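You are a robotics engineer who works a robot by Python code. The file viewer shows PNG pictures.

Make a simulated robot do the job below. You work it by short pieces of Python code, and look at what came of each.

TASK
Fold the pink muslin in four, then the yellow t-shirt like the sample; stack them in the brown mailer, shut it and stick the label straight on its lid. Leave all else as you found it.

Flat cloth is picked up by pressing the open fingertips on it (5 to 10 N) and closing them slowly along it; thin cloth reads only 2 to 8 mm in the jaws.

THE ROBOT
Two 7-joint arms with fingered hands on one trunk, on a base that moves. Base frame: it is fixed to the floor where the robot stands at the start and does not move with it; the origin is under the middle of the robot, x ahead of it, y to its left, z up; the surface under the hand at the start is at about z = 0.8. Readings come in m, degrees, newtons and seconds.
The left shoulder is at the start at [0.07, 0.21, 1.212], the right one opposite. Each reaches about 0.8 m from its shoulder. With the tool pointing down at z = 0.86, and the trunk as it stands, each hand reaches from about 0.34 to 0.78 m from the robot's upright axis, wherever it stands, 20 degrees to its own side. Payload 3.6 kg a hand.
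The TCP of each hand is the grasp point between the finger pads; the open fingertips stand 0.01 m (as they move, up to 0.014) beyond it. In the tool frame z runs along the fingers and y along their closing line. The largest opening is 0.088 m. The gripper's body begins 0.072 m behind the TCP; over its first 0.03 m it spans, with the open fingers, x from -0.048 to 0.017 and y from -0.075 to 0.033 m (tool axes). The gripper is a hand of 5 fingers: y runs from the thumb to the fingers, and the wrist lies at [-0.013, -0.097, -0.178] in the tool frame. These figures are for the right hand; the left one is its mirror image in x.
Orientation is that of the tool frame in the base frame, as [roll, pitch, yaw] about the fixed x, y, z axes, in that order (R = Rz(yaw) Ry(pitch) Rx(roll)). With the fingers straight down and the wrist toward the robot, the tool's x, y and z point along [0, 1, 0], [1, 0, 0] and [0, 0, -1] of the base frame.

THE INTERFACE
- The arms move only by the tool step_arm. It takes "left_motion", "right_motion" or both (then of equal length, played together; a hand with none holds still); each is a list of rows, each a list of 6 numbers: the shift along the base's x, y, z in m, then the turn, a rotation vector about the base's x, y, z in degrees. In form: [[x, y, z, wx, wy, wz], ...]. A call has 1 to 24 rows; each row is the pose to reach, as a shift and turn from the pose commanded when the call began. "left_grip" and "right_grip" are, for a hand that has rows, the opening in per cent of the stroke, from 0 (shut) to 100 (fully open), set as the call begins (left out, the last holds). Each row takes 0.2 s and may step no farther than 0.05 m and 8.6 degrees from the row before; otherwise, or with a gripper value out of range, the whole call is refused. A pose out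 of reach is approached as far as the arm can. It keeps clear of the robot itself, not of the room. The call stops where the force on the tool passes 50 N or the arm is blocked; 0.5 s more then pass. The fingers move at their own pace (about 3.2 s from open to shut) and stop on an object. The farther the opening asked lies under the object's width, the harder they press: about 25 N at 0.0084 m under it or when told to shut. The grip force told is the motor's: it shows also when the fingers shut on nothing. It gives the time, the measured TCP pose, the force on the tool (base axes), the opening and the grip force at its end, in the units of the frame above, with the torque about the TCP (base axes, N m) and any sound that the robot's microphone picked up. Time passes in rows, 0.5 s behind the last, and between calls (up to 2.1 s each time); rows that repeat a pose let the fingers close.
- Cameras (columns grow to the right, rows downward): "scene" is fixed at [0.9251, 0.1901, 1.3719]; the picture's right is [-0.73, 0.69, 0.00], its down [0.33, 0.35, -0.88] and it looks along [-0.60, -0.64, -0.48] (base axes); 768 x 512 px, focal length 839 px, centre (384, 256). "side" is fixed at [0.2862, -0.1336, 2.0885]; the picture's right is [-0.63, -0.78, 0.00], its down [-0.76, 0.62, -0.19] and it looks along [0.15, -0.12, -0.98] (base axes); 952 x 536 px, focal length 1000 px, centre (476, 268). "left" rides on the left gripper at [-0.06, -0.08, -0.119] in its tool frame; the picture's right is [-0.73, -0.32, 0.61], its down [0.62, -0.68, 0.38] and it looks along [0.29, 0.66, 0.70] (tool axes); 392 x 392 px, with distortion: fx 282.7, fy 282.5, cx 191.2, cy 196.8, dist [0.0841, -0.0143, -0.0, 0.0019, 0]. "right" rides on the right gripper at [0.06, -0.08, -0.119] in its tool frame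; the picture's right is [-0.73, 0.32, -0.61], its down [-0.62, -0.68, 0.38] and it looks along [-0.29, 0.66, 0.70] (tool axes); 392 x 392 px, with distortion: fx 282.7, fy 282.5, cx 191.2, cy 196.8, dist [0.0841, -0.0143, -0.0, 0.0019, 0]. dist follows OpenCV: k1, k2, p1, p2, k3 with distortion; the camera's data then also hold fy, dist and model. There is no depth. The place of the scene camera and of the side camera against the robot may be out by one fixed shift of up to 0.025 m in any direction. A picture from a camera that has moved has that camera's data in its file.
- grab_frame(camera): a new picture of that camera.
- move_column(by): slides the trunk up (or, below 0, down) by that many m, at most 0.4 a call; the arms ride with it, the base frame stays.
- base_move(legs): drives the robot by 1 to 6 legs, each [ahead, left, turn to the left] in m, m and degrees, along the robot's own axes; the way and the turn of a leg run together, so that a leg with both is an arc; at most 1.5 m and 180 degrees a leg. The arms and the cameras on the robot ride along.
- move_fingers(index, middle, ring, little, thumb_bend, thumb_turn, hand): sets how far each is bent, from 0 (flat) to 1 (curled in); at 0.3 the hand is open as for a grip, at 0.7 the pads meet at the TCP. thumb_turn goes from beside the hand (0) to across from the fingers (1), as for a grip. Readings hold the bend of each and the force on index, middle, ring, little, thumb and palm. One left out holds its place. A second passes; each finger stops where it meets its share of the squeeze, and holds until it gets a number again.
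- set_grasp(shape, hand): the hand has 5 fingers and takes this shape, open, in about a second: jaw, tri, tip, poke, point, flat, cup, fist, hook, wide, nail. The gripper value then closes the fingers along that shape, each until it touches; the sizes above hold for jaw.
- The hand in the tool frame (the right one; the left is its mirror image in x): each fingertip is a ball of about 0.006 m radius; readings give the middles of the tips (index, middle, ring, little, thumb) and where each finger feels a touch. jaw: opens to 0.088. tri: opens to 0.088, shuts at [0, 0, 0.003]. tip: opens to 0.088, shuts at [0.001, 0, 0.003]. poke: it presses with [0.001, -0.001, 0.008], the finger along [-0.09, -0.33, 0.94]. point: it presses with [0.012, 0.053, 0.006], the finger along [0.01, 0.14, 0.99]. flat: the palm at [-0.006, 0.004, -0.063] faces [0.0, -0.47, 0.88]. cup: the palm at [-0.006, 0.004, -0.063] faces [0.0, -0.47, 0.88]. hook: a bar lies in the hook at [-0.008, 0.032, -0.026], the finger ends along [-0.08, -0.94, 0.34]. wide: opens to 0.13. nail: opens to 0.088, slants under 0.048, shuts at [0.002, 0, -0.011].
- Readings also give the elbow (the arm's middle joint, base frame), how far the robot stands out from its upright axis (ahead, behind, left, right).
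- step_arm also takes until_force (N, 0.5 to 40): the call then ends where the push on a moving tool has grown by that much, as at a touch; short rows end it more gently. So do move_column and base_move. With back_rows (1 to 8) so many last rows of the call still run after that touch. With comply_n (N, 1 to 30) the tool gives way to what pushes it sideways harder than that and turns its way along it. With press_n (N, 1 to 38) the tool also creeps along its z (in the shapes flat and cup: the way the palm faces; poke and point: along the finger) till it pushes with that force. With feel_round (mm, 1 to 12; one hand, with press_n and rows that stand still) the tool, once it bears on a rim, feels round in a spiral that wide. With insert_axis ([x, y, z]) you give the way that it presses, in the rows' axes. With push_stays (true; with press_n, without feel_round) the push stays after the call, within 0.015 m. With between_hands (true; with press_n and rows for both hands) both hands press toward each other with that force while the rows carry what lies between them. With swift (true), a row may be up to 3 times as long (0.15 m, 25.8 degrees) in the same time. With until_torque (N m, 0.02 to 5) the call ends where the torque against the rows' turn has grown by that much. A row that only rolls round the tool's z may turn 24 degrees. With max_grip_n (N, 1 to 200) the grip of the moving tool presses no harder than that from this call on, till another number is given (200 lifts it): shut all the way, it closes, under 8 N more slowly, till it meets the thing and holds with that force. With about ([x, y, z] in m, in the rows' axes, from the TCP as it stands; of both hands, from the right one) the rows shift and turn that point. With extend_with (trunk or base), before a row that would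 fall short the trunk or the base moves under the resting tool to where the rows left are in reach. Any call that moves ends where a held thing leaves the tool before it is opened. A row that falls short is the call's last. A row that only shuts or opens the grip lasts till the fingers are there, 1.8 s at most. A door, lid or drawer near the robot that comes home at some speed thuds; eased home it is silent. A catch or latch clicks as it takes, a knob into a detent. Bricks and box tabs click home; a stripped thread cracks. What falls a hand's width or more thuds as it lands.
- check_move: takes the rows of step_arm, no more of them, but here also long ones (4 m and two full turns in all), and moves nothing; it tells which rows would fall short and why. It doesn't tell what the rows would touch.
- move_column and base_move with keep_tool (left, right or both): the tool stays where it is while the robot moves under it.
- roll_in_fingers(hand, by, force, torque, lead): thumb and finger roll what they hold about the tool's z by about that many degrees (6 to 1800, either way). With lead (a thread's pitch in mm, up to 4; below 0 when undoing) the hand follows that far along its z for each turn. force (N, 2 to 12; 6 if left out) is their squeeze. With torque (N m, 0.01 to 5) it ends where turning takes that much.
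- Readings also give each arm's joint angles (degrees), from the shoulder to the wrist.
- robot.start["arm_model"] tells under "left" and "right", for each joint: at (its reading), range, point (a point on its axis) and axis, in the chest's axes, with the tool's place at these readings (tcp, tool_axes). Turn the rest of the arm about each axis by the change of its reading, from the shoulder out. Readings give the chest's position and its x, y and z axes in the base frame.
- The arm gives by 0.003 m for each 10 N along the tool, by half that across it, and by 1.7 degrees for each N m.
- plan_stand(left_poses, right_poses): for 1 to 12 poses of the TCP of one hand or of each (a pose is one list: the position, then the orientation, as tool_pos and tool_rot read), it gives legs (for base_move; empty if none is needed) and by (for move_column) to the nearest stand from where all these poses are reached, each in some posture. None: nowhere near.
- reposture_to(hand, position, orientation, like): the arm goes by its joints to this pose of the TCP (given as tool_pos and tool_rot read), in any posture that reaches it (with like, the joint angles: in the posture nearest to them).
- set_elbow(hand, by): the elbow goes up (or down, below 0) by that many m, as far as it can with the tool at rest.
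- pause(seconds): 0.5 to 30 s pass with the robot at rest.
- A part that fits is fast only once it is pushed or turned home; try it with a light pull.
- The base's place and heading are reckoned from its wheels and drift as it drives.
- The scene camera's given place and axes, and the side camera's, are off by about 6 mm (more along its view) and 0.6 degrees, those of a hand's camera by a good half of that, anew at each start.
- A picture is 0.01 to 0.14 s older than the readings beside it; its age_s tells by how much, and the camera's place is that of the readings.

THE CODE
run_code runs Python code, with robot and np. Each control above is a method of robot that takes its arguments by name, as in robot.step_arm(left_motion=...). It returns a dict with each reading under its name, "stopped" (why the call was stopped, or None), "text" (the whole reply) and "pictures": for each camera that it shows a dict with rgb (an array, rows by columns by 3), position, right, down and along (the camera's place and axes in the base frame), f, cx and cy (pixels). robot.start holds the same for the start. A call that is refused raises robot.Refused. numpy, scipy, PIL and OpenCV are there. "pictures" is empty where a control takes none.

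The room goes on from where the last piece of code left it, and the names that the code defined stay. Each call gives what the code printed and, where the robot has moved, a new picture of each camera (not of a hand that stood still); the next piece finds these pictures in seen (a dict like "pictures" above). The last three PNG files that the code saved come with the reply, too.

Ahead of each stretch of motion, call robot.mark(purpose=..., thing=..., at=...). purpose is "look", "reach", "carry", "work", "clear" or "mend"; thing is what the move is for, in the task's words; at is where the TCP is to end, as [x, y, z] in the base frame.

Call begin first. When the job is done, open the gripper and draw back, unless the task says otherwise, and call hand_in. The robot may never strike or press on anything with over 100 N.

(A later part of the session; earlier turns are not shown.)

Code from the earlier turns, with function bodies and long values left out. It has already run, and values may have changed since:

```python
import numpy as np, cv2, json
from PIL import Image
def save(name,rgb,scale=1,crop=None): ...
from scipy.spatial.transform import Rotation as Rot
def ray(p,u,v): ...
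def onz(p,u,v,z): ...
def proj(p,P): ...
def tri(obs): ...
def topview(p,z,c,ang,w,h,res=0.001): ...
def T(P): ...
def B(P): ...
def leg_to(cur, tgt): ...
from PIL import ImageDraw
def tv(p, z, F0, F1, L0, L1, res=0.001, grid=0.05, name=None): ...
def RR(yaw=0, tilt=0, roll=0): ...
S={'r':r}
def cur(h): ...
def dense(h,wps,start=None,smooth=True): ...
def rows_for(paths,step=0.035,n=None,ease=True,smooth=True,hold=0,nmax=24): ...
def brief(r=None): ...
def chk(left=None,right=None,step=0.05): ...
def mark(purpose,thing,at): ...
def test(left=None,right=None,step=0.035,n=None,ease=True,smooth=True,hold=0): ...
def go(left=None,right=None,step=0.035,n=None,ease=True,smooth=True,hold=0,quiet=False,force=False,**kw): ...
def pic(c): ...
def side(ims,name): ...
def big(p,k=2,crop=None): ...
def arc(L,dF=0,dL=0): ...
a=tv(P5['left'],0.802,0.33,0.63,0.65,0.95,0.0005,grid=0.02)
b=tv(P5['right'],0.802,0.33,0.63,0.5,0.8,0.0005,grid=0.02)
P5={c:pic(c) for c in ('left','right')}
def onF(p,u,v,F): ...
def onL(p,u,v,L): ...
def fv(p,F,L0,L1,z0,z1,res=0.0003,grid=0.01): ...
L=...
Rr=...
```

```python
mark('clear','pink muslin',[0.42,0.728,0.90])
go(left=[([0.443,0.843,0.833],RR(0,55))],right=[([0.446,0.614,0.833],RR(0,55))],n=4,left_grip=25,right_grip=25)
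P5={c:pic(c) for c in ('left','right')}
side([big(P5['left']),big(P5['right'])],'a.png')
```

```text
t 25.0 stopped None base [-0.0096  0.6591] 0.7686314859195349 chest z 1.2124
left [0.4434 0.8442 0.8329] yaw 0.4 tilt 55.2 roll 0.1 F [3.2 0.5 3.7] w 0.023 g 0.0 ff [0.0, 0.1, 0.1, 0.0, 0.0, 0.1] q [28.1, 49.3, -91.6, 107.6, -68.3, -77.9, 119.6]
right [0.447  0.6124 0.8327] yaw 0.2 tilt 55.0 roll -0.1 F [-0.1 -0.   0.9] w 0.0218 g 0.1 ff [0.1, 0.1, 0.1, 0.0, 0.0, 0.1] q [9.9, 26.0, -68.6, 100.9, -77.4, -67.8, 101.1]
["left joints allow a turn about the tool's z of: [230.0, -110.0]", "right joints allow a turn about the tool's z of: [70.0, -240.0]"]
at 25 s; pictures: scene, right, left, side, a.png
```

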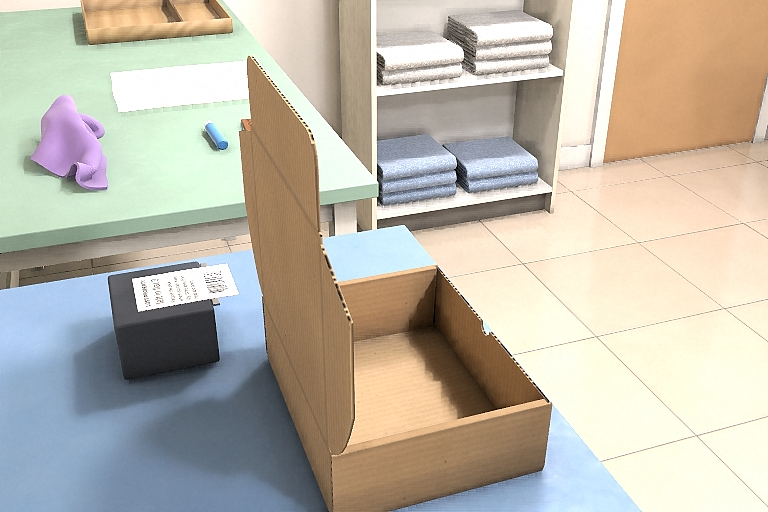

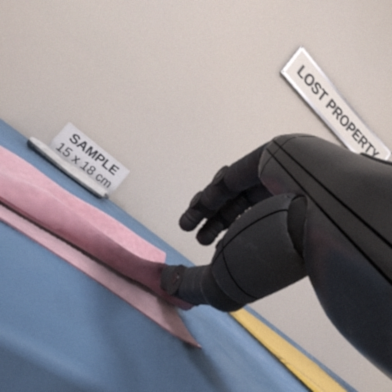

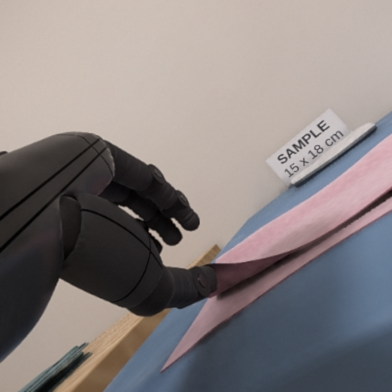

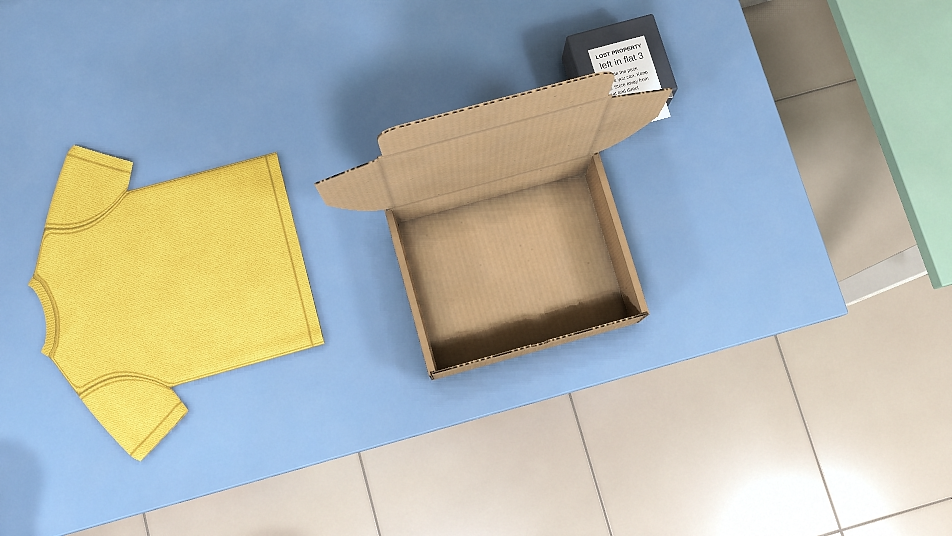

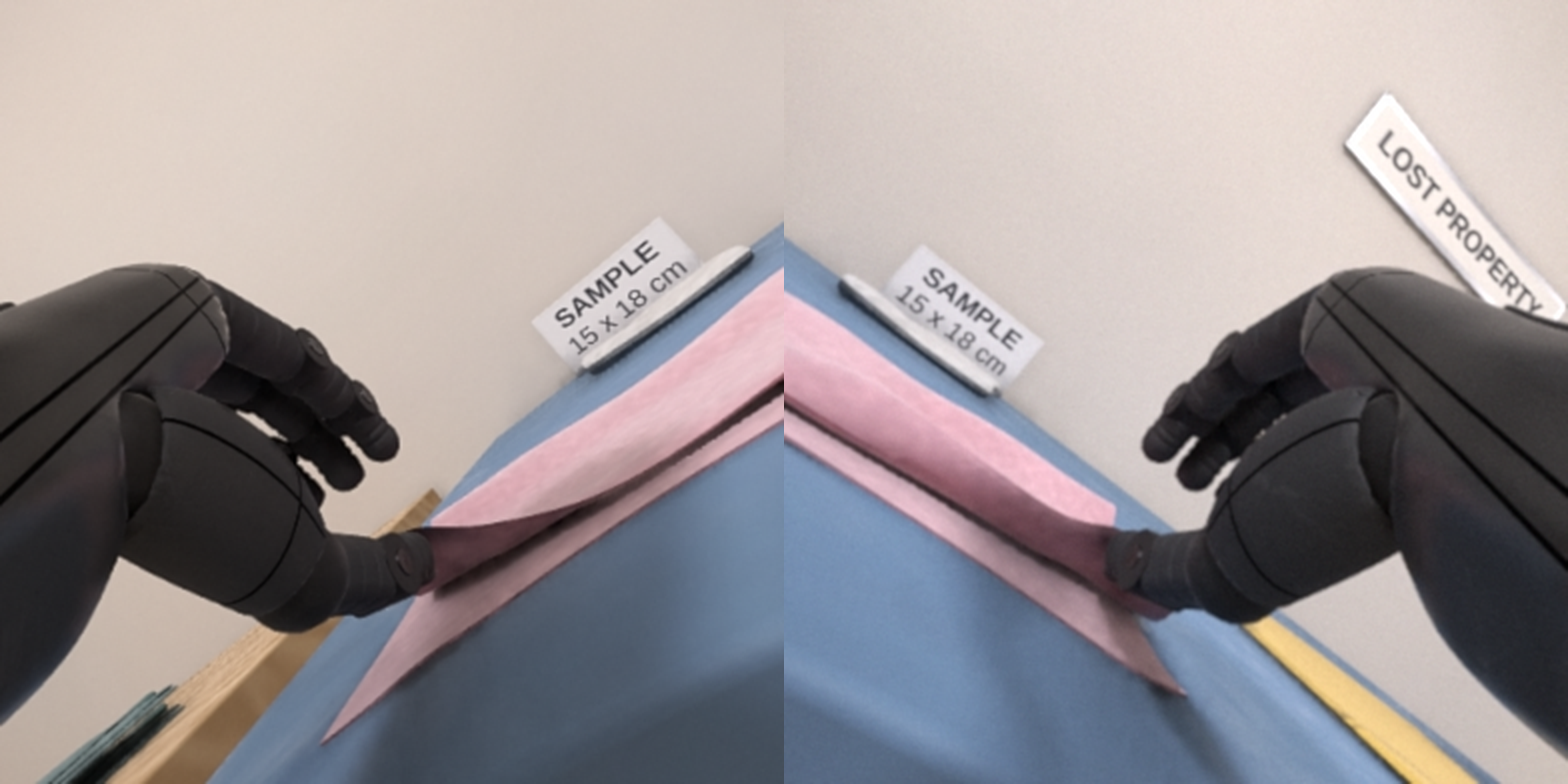

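```python
L=[([0.412,0.845,0.836],RR(0,53)),([0.402,0.843,0.87],RR(0,40)),([0.43,0.82,0.94],RR(0,12))]
Rr=[([0.415,0.613,0.836],RR(0,53)),([0.404,0.613,0.87],RR(0,40)),([0.44,0.615,0.93],RR(0,12))]
go(left=L,right=Rr,step=0.035)
P6={c:pic(c) for c in ('left','right')}
a=tv(P6['left'],0.804,0.36,0.66,0.65,0.95,0.0005,grid=0.02);b=tv(P6['right'],0.804,0.36,0.66,0.5,0.8,0.0005,grid=0.02)
side([a,b],'b.png')
```

```text
Traceback (most recent call last):
  File "code20", line 4, in <module>
    go(left=L,right=Rr,step=0.035)
    ~~^^^^^^^^^^^^^^^^^^^^^^^^^^^^
  File "code8", line 10, in go
    if not ok and not force: raise RuntimeError('not in reach: %s'%t)
                             ^^^^^^^^^^^^^^^^^^^^^^^^^^^^^^^^^^^^^^^^
RuntimeError: not in reach: ["right hand would fall short: row 10 (row 10: the arm would meet the robot's body; short by 0.007 m and 2.0 degrees; another posture of the arm reaches the last pose; with extend_with the robot looks for a place from which the rows are in reach)"]
at 25 s; pictures: scene, side
```

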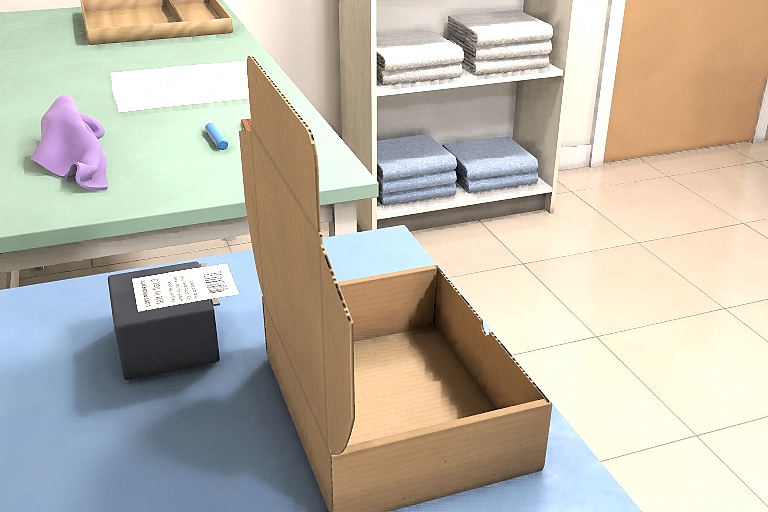

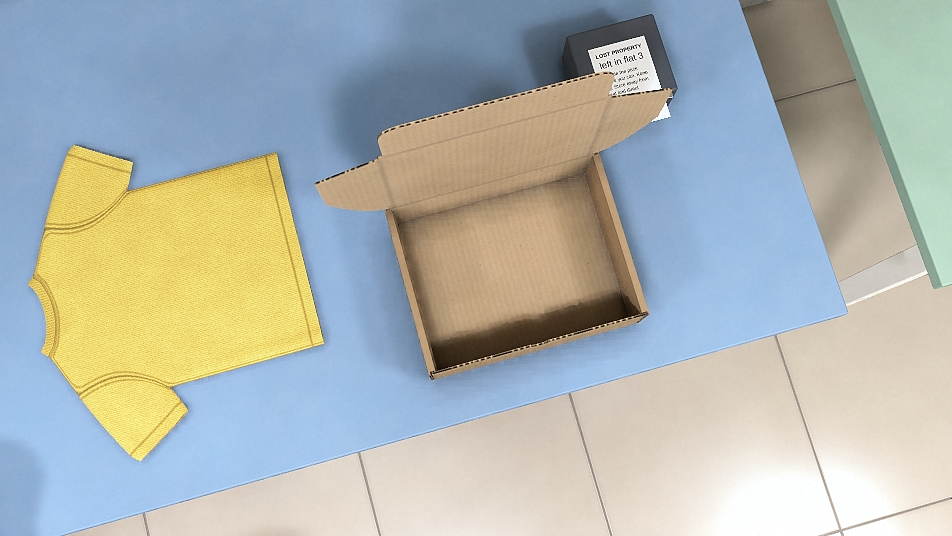

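```python
L=[([0.412,0.845,0.836],RR(0,53)),([0.402,0.843,0.865],RR(0,42)),([0.415,0.835,0.905],RR(0,25))]
Rr=[([0.415,0.613,0.836],RR(0,53)),([0.406,0.608,0.865],RR(0,42)),([0.425,0.595,0.90],RR(0,25))]
go(left=L,right=Rr,step=0.035)
P6={c:pic(c) for c in ('left','right')}
a=tv(P6['left'],0.804,0.36,0.66,0.65,0.95,0.0005,grid=0.02);b=tv(P6['right'],0.804,0.36,0.66,0.5,0.8,0.0005,grid=0.02)
side([a,b],'b.png')
side([big(P6['left']),big(P6['right'])],'a.png')
```

```text
t 27.8 stopped None base [-0.0096  0.6591] 0.7686314859195349 chest z 1.212
left [0.4155 0.8351 0.904 ] yaw 0.1 tilt 25.0 roll -0.3 F [ 0.8 -0.3  1.7] w 0.023 g 0.0 ff [0.0, 0.0, 0.0, 0.1, 0.1, 0.0] q [25.9, 58.3, -68.6, 138.0, -17.9, -74.5, 83.1]
right [0.4256 0.5946 0.8998] yaw -0.2 tilt 25.2 roll -0.2 F [-0.2  0.2  1.3] w 0.0218 g 0.1 ff [0.0, 0.1, 0.0, 0.0, 0.0, 0.0] q [0.8, 19.7, -43.9, 130.4, -31.5, -74.6, 48.5]
["left joints allow a turn about the tool's z of: [270.0, -50.0]", "right joints allow a turn about the tool's z of: [30.0, -300.0]"]
at 28 s; pictures: scene, right, left, side, b.png, a.png
```

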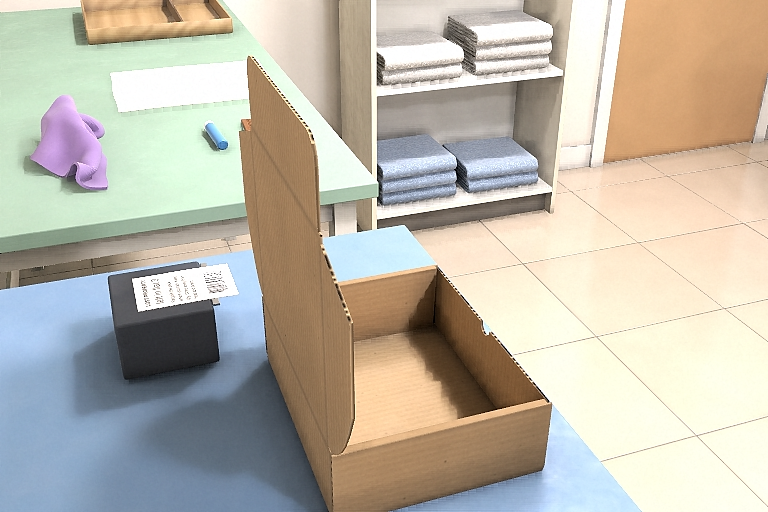

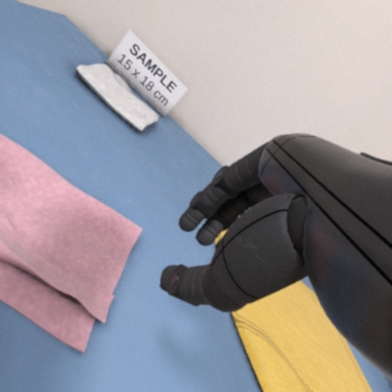

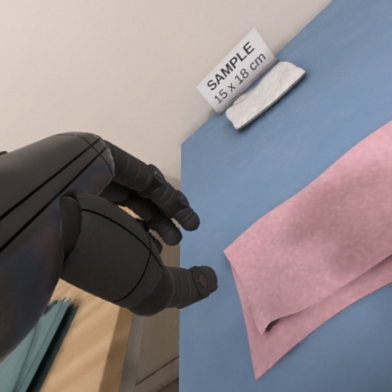

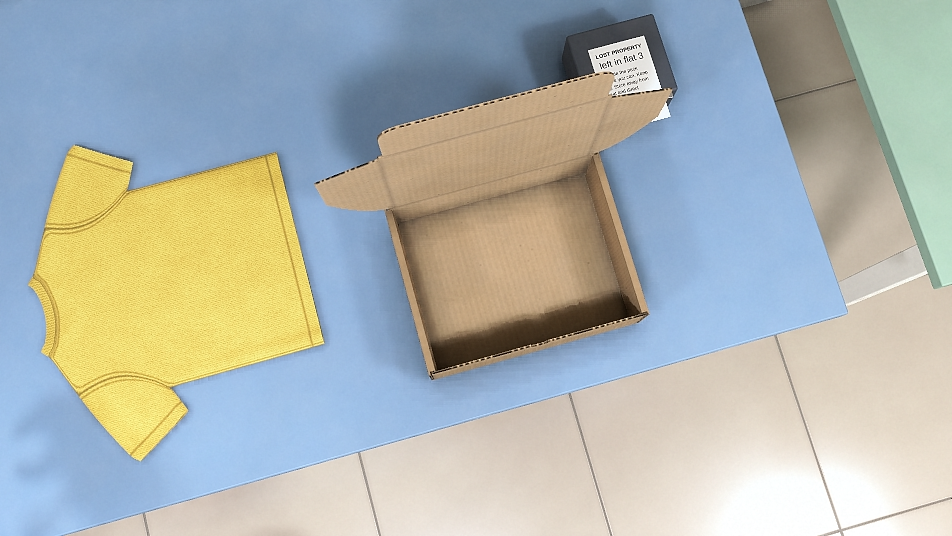

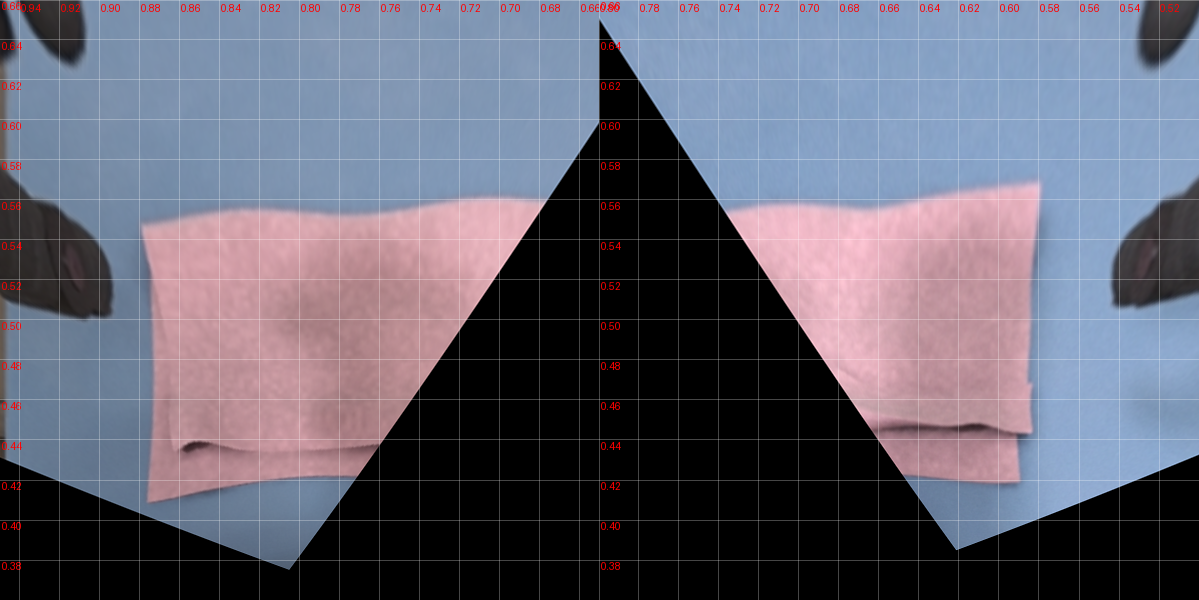

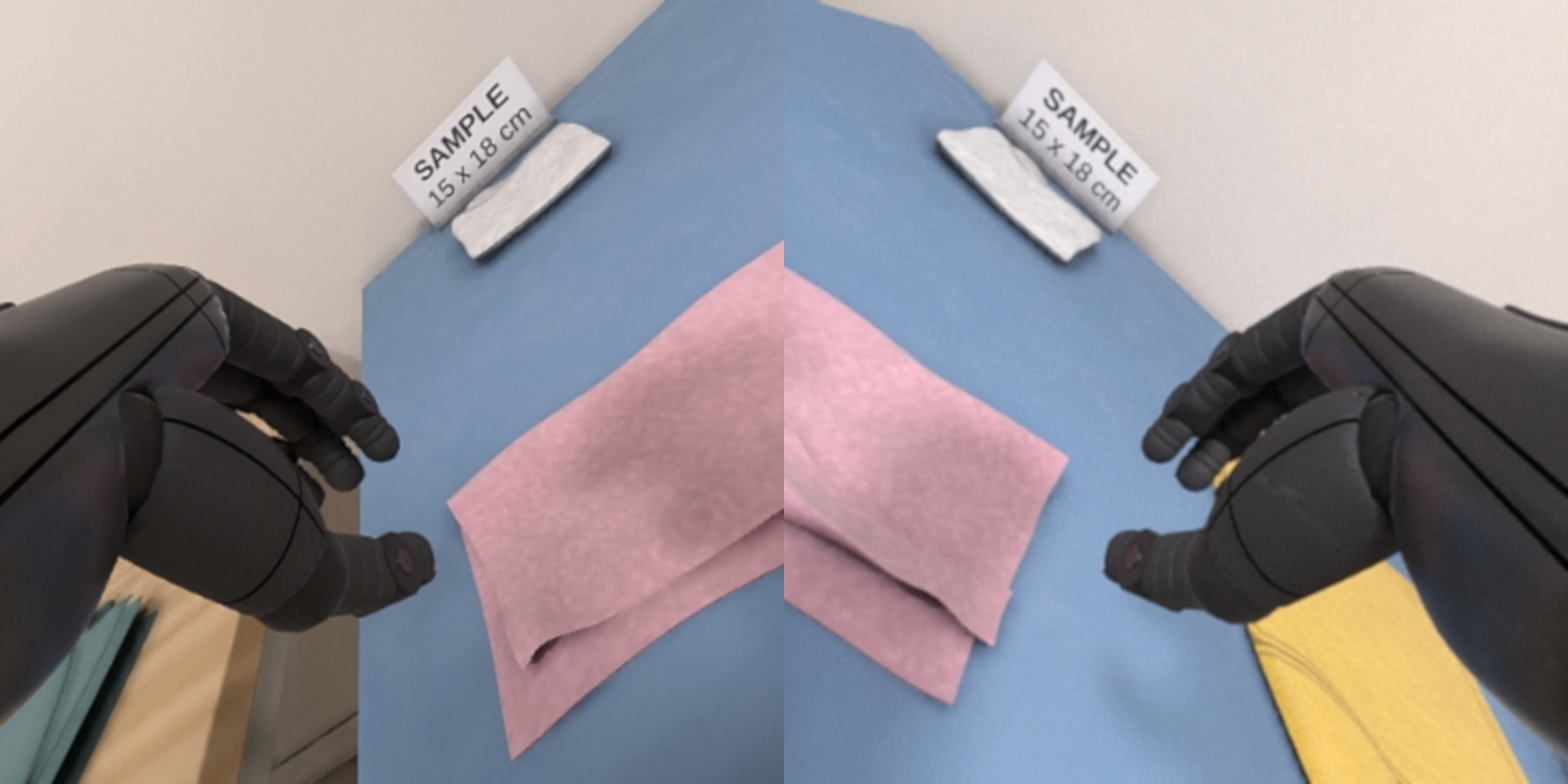

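```python
def avg(c,n=4):
    ps=[pic(c) for i in range(n)]; p=dict(ps[-1]); p['rgb']=np.mean([q['rgb'].astype(float) for q in ps],0).round().astype(np.uint8); return p
def enh(im,lo=2,hi=98):
    a=np.asarray(im).astype(float); g=a.mean(2); m=g>8; l,h=np.percentile(g[m],[lo,hi]); return Image.fromarray(np.clip((a-l)/(h-l)*235+10,0,255).astype(np.uint8))
P6={c:avg(c) for c in ('left','right')}
side([enh(big(P6['left'],4,(210,160,392,392))),enh(big(P6['right'],4,(0,130,160,362)))],'a.png')
```

```text
at 28 s; pictures: a.png
```

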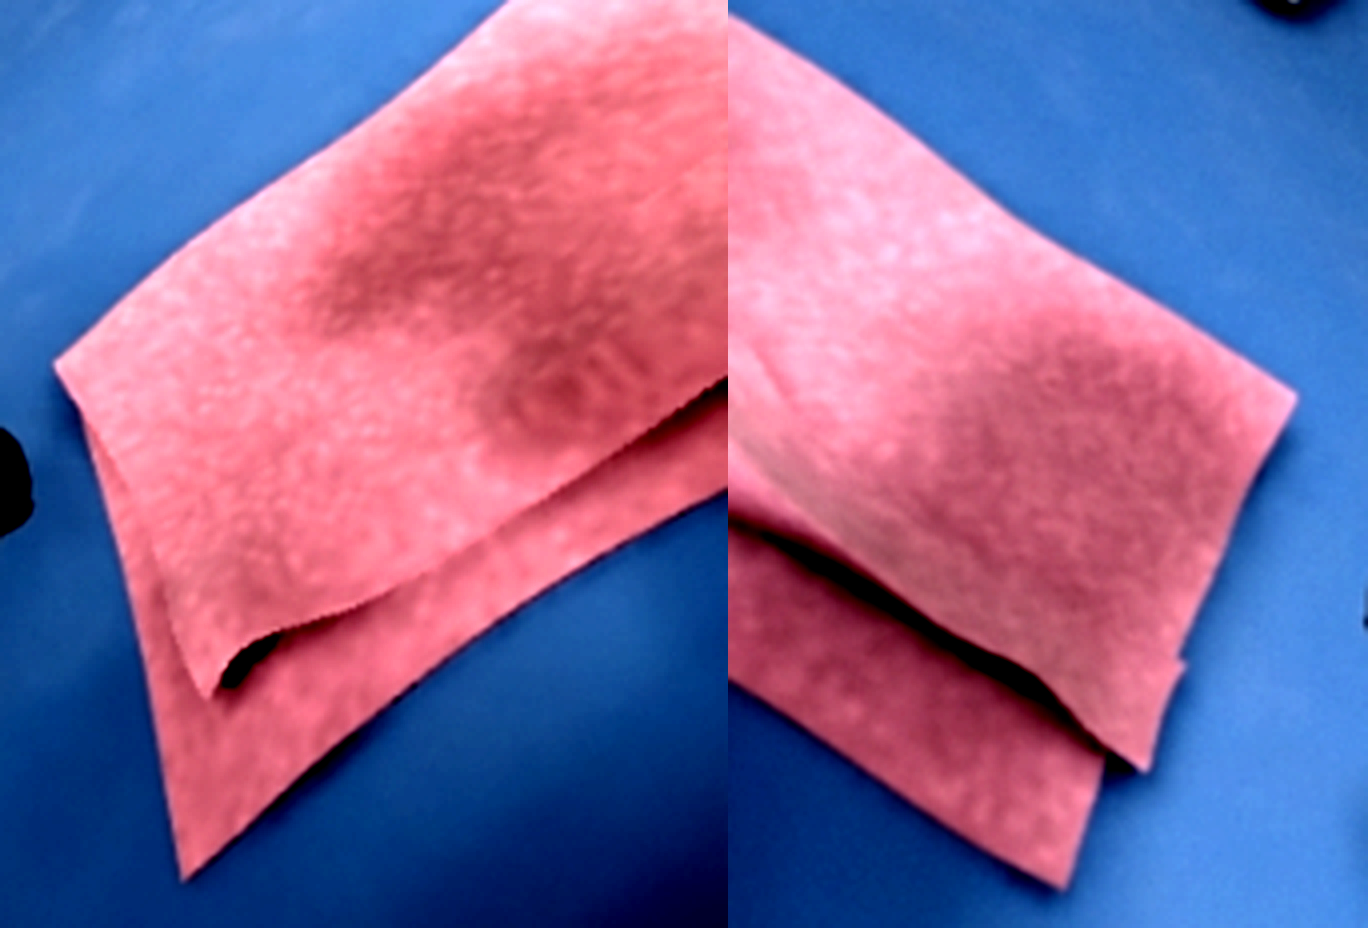

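```python
def tips(h):
    p,Rm=cur(h); return p+np.array(S['r'][h+'_fingertips'])@Rm.T
def at_tip(h,i,P,Rm):
    return (np.array(P,float)-Rm@np.array(S['r'][h+'_fingertips'][i]),Rm)
print(tips('left'),tips('right'))
Rm=RR(0,22)
mark('work','pink muslin',[0.46,0.728,0.82])
L=[at_tip('left',4,[0.444,0.846,0.845],Rm),at_tip('left',4,[0.447,0.846,0.8105],Rm)]
Rr=[at_tip('right',4,[0.450,0.612,0.845],Rm),at_tip('right',4,[0.453,0.614,0.8105],Rm)]
go(left=L,right=Rr,step=0.02)
print(tips('left'),tips('right'))
P6={c:avg(c) for c in ('left','right')}
side([big(P6['left']),big(P6['right'])],'a.png')
```

```text
[[0.4321 0.8307 0.908 ]
 [0.4326 0.8448 0.9077]
 [0.4305 0.8589 0.9113]
 [0.4285 0.871  0.9223]
 [0.4004 0.8348 0.8948]] [[0.4423 0.5991 0.9041]
 [0.4421 0.5844 0.9042]
 [0.4409 0.571  0.9075]
 [0.4386 0.559  0.9176]
 [0.411  0.5948 0.8895]]
t 29.6 stopped None base [-0.0096  0.6591] 0.7686314859195349 chest z 1.2123
left [0.4616 0.8462 0.8185] yaw 0.1 tilt 22.0 roll 0.1 F [0.8 0.1 2.1] w 0.023 g 0.0 ff [0.0, 0.0, 0.0, 0.1, 0.1, 0.0] q [24.8, 51.9, -68.5, 117.6, -19.0, -60.7, 85.4]
right [0.4671 0.6139 0.8197] yaw -0.0 tilt 21.9 roll 0.0 F [-0.2  0.7  1.4] w 0.0218 g 0.0 ff [0.0, 0.1, 0.1, 0.0, 0.0, 0.0] q [2.9, 13.8, -41.8, 110.4, -31.4, -62.1, 52.1]
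["left joints allow a turn about the tool's z of: [90.0, -70.0]", "right joints allow a turn about the tool's z of: [40.0, -300.0]"]
[[0.4784 0.8417 0.8216]
 [0.4789 0.8558 0.8214]
 [0.4769 0.8699 0.8252]
 [0.4755 0.882  0.8364]
 [0.446  0.8459 0.8101]] [[0.4841 0.6185 0.8231]
 [0.4839 0.6038 0.8231]
 [0.4829 0.5904 0.8264]
 [0.4813 0.5783 0.8366]
 [0.4519 0.6141 0.8103]]
at 30 s; pictures: scene, right, left, side, a.png
```

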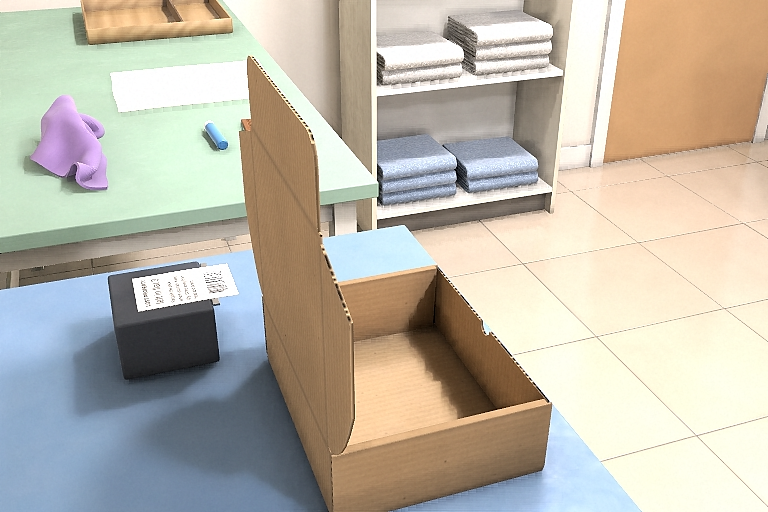

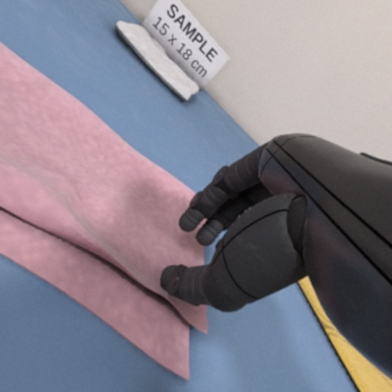

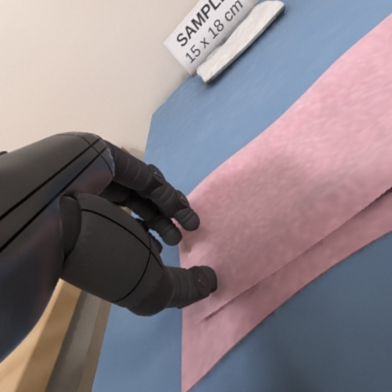

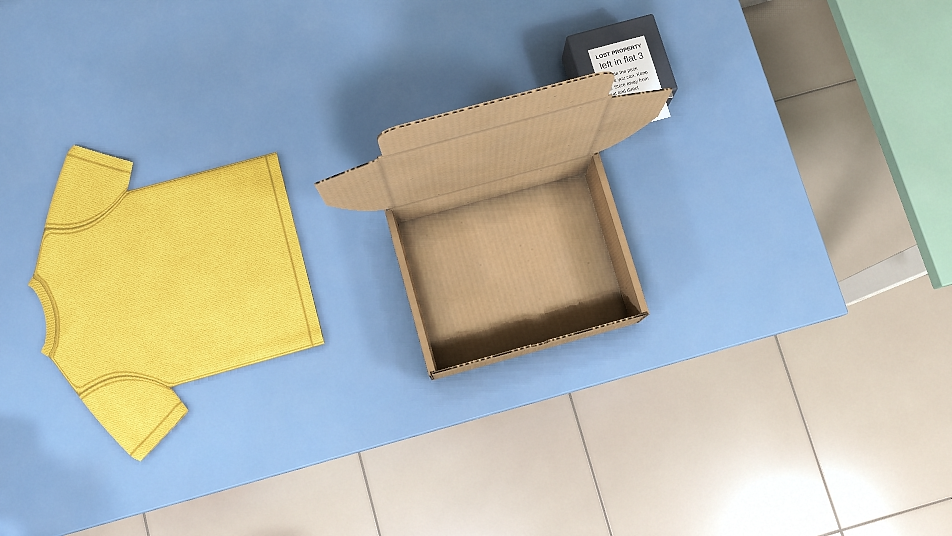

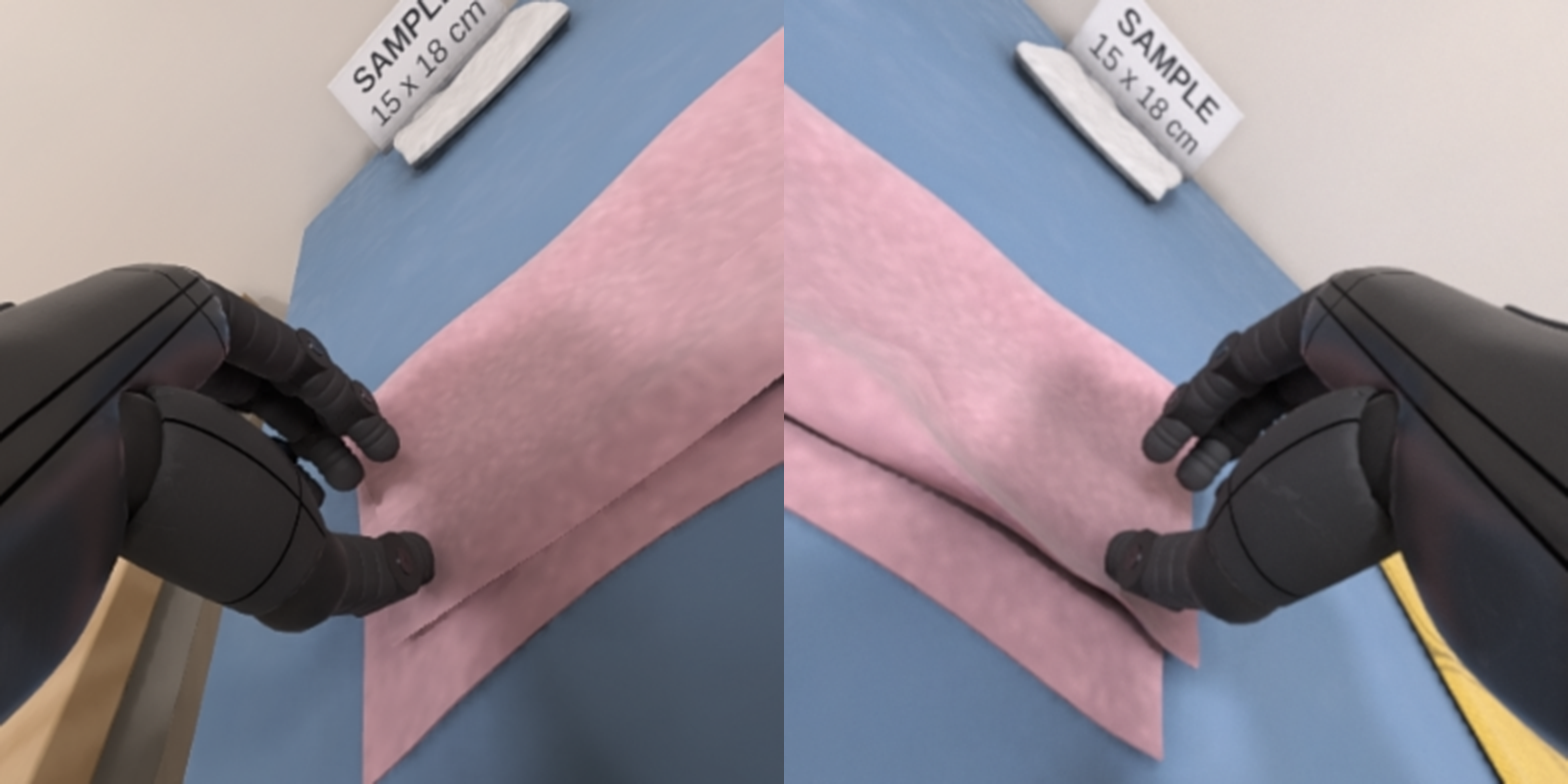

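```python
pl,Rl=cur('left');pr,Rr_=cur('right')
go(left=[(pl+[-0.002,0.001,-0.0008],Rm),(pl+[-0.018,0.007,-0.0008],Rm)],right=[(pr+[-0.002,0,-0.001],Rm),(pr+[-0.018,0.0,-0.001],Rm)],n=5)
print(tips('left')[4],tips('right')[4])
P7={c:avg(c) for c in ('left','right')}
side([big(P7['left']),big(P7['right'])],'a.png')
a=tv(P7['left'],0.804,0.36,0.6,0.65,0.95,0.0005,grid=0.02);b=tv(P7['right'],0.804,0.36,0.6,0.5,0.8,0.0005,grid=0.02)
side([a,b],'b.png')
```

```text
t 30.9 stopped None base [-0.0096  0.6591] 0.7686314859195349 chest z 1.2117
left [0.4447 0.8528 0.8184] yaw 0.1 tilt 22.0 roll 0.1 F [ 1.3 -0.2  2.3] w 0.023 g 0.0 ff [0.0, 0.1, 0.1, 0.0, 0.0, 0.0] q [22.5, 54.3, -68.4, 120.3, -20.9, -61.2, 86.8]
right [0.4502 0.6137 0.819 ] yaw -0.0 tilt 21.9 roll 0.0 F [0.3 0.5 0.7] w 0.0218 g 0.1 ff [0.1, 0.0, 0.0, 0.0, 0.1, 0.0] q [0.9, 15.0, -43.0, 113.0, -33.0, -63.2, 53.3]
["left joints allow a turn about the tool's z of: [90.0, -70.0]", "right joints allow a turn about the tool's z of: [40.0, -300.0]"]
[0.4295 0.8521 0.811 ] [0.435  0.6139 0.8096]
at 31 s; pictures: scene, right, left, side, a.png, b.png
```

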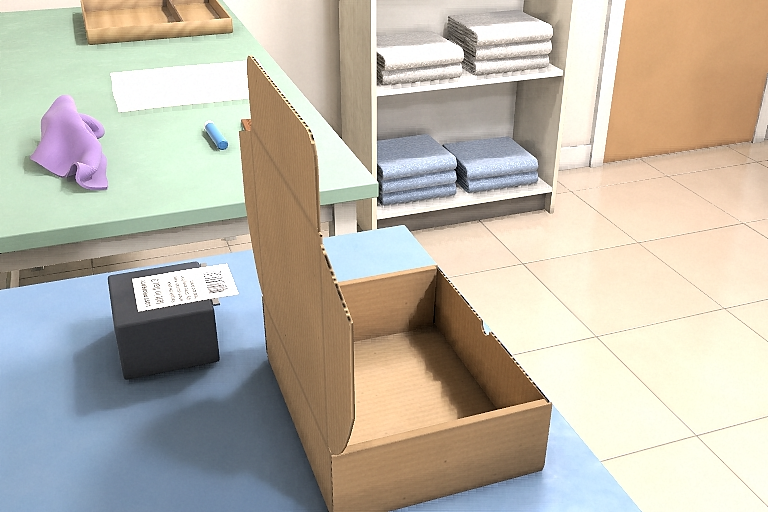

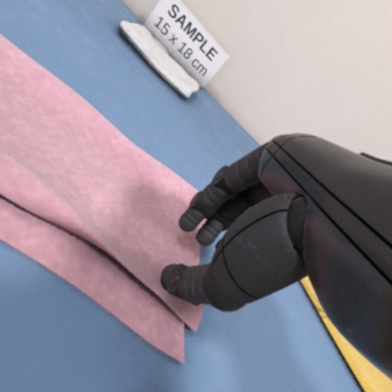

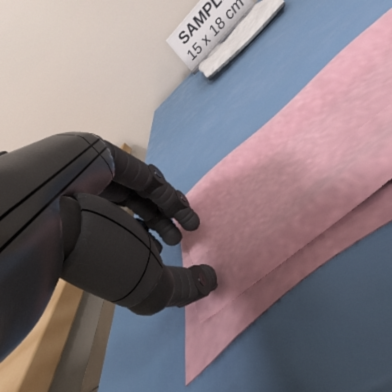

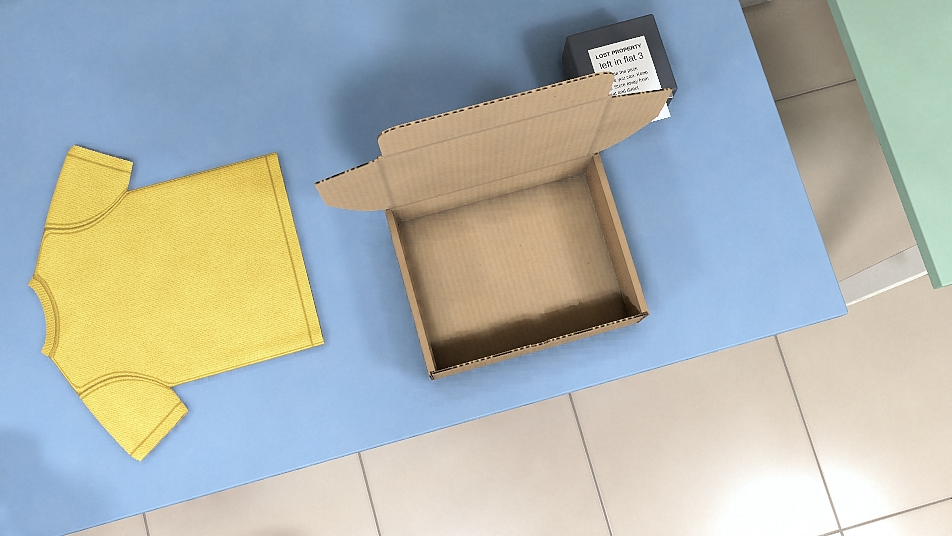

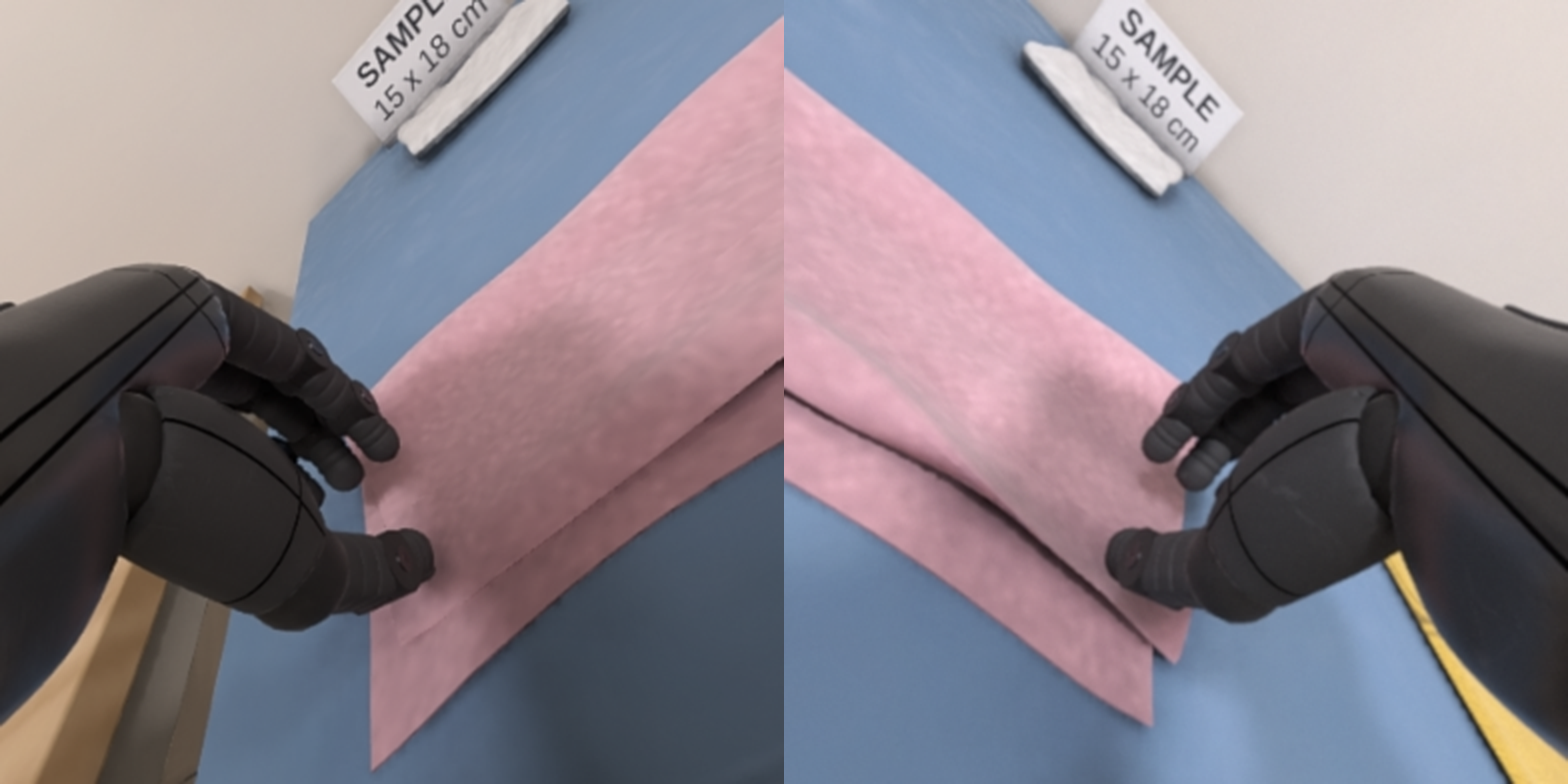

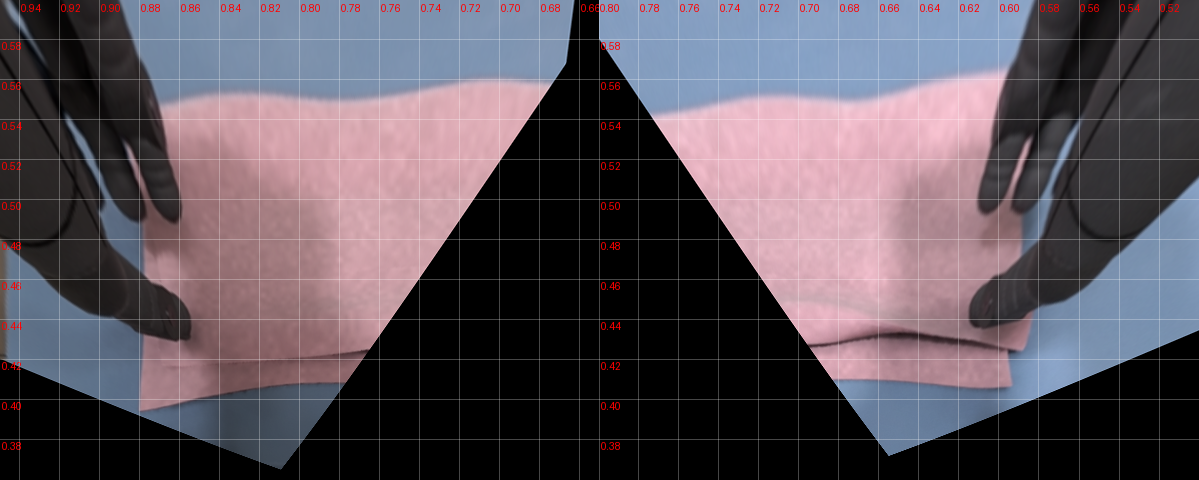

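```python
pl=cur('left')[0];pr=cur('right')[0]
for yl,yr in ((-85,85),(-75,85),(-70,75)):
    L=[(pl+[0,0,0.03],RR(-5,20)),([0.43,0.85,0.885],RR(yl/2,10)),([0.43,0.84,0.875],RR(yl*.9,0)),([0.43,0.835,0.845],RR(yl,0))]
    Rr=[(pr+[0.003,0,0.03],RR(5,20)),([0.50,0.66,0.885],RR(yr/2,10)),([0.528,0.78,0.875],RR(yr*.9,0)),([0.528,0.838,0.845],RR(yr,0))]
    try: print(yl,yr,test(left=L,right=Rr,step=0.045)[1:])
    except Exception as e: print(e)
    L2=L+[([0.43,0.835,0.81],),([0.43,0.735,0.90],RR(yl,-15)),([0.43,0.61,0.825],RR(yl,-30)),([0.43,0.57,0.83],RR(yl,-30))]
    R2=Rr+[([0.528,0.838,0.81],),([0.528,0.735,0.90],RR(yr,20)),([0.535,0.61,0.825],RR(yr,40)),([0.535,0.57,0.83],RR(yr,40))]
    c=chk(left=L2,right=R2)
```

```text
-85 85 (True, ['every row is in reach'])
every row is in reach
left fingertips at the last pose, as now bent (base frame): [[0.611, 0.342, 0.819], [0.625, 0.338, 0.819], [0.638, 0.332, 0.821], [0.648, 0.321, 0.83], [0.625, 0.368, 0.837]]
right fingertips at the last pose, as now bent (base frame): [[0.719, 0.327, 0.839], [0.733, 0.32, 0.839], [0.743, 0.312, 0.841], [0.752, 0.301, 0.85], [0.711, 0.301, 0.816]]
-75 85 (True, ['every row is in reach'])
every row is in reach
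left fingertips at the last pose, as now bent (base frame): [[0.613, 0.341, 0.819], [0.627, 0.339, 0.819], [0.641, 0.335, 0.821], [0.653, 0.326, 0.83], [0.623, 0.369, 0.837]]
right fingertips at the last pose, as now bent (base frame): [[0.719, 0.327, 0.839], [0.733, 0.32, 0.839], [0.743, 0.312, 0.841], [0.752, 0.301, 0.85], [0.711, 0.301, 0.816]]
-70 75 (True, ['every row is in reach'])
every row is in reach
left fingertips at the last pose, as now bent (base frame): [[0.615, 0.34, 0.819], [0.629, 0.339, 0.819], [0.642, 0.337, 0.821], [0.655, 0.329, 0.83], [0.621, 0.369, 0.837]]
right fingertips at the last pose, as now bent (base frame): [[0.722, 0.326, 0.839], [0.734, 0.317, 0.839], [0.743, 0.307, 0.841], [0.75, 0.295, 0.85], [0.709, 0.302, 0.816]]
at 31 s; pictures: scene, side
```

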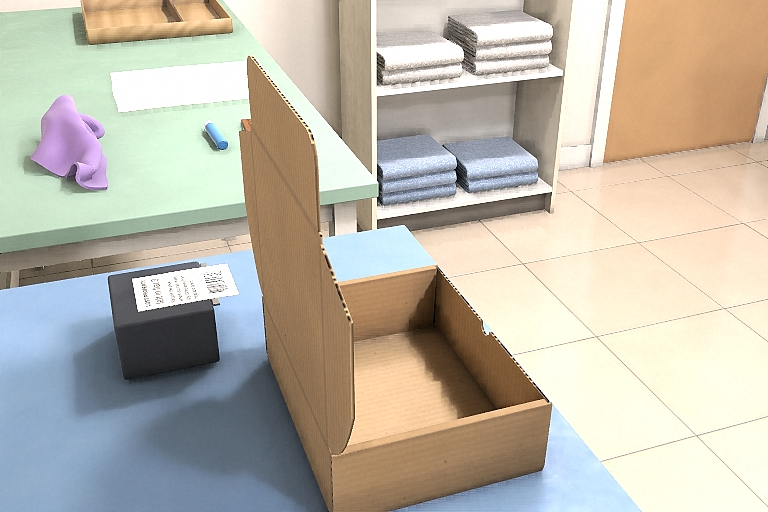

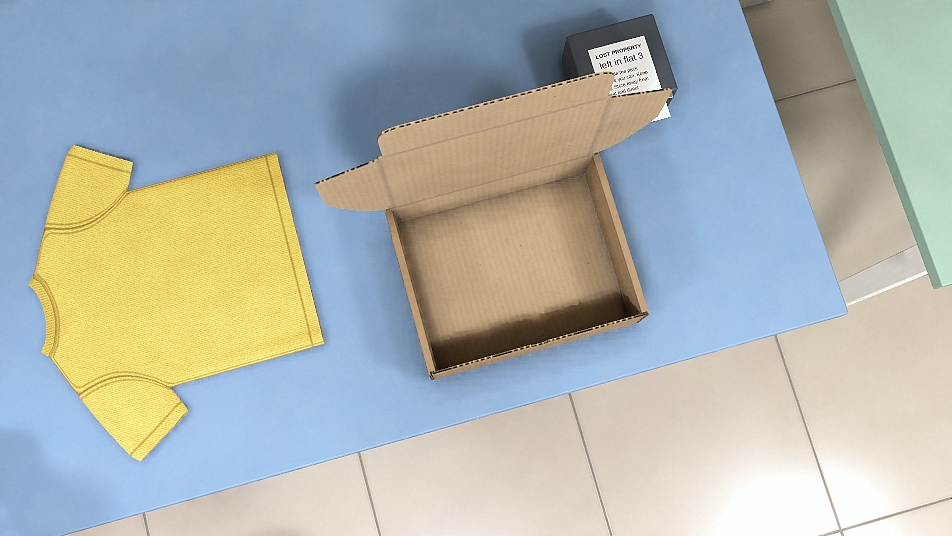

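```python
def hand_spheres(h,w=0.04):
    g=w/2+0.0065
    sp=[(-0.013,-0.097,-0.178,0.058),(-0.013,-0.064,-0.134,0.047),(0.064,-0.088,-0.128,0.023),(0.04,-0.085,-0.14,0.012)]
    for x in (-0.03,-0.015,0.0):
        for y,z in ((-0.04,-0.10),(-0.015,-0.08),(0.01,-0.06)): sp.append((x,y,z,0.019))
    for x,zt in ((0.005,0.003),(-0.009,0.003),(-0.023,0),(-0.037,-0.01)):
        sp+=[(x,0.024,-0.05,0.01),(x,0.018+0.55*g,-0.028+zt/2,0.009),(x,0.009+0.8*g,-0.012+zt,0.008),(x,g,zt,0.0065)]
    sp+=[(0,-0.03,-0.07,0.019),(0,-0.02-0.45*g,-0.042,0.014),(0,-0.01-0.75*g,-0.018,0.01),(0,-g,0.003,0.0065)]
    sp=np.array(sp)
    if h=='left': sp[:,0]*=-1
    return sp
def world_sph(h,p,Rm,w=0.04):
    sp=hand_spheres(h,w); return np.asarray(p)+sp[:,:3]@Rm.T,sp[:,3]
def poses_of(h,rows):
    p0,Ra=cur(h); return [(p0+T(r_[:3]),Rot.from_rotvec(T(r_[3:]),degrees=True).as_matrix()@Ra) for r_ in np.array(rows)]
def gap(pl,pr,w=0.04):
    a,ra=world_sph('left',*pl,w);b,rb=world_sph('right',*pr,w)
    D=np.linalg.norm(a[:,None]-b[None],axis=2)-ra[:,None]-rb[None]; i,j=np.unravel_index(D.argmin(),D.shape); return round(float(D.min()),3),int(i),int(j)
def gaps(left,right,w=0.04,**k):
    rows=rows_for({'left':left,'right':right},**k)
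    return [gap(a,b,w)[0] for a,b in zip(poses_of('left',rows['left_motion']),poses_of('right',rows['right_motion']))]
yl,yr=-80,85
L=[(pl+[0,0,0.03],RR(-5,20)),([0.43,0.85,0.885],RR(yl/2,10)),([0.43,0.845,0.875],RR(yl*.9,0)),([0.43,0.835,0.845],RR(yl,0))]
Rr=[(pr+[0.003,0,0.03],RR(5,20)),([0.50,0.66,0.885],RR(yr/2,10)),([0.528,0.78,0.875],RR(yr*.9,0)),([0.528,0.838,0.845],RR(yr,0))]
print(gaps(L,Rr,step=0.045))
print(gap(([0.43,0.735,0.90],RR(yl,-15)),([0.528,0.735,0.90],RR(yr,20)),0),gap(([0.43,0.61,0.825],RR(yl,-30)),([0.528,0.61,0.825],RR(yr,40)),0))
if min(gaps(L,Rr,step=0.045))>0.008:
    mark('reach','pink muslin',[0.48,0.836,0.81])
    go(left=L,right=Rr,step=0.045,left_grip=45,right_grip=45)
    P7={c:avg(c) for c in ('left','right')}
    a=tv(P7['left'],0.804,0.36,0.6,0.65,0.95,0.0005,grid=0.02);b=tv(P7['right'],0.804,0.36,0.6,0.65,0.95,0.0005,grid=0.02)
    side([a,b],'b.png')
```

```text
[0.075, 0.093, 0.116, 0.14, 0.161, 0.162, 0.148, 0.133, 0.115, 0.093, 0.065, 0.042, 0.032, 0.03, 0.03]
(0.026, 6, 12) (0.021, 6, 12)
t 35.2 stopped None base [-0.0096  0.6591] 0.7686314859195349 chest z 1.2124
left [0.4291 0.8357 0.8451] yaw -80.0 tilt 0.2 roll -0.4 F [ 0.  -0.1  1.8] w 0.0397 g 0.0 ff [0.0, 0.1, 0.0, 0.1, 0.0, 0.0] q [64.9, 58.2, -92.9, 104.3, 98.7, -40.9, -47.6]
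right [0.5274 0.8376 0.845 ] yaw 85.1 tilt 0.1 roll 0.0 F [-0.9 -0.   0.1] w 0.0384 g 0.0 ff [0.0, 0.0, 0.0, 0.0, 0.1, 0.1] q [59.5, -9.5, -69.0, 43.7, 75.9, -55.3, -44.0]
["left joints allow a turn about the tool's z of: [80.0, -90.0]", "right joints allow a turn about the tool's z of: [60.0, -10.0]"]
at 35 s; pictures: scene, right, left, side, b.png
```

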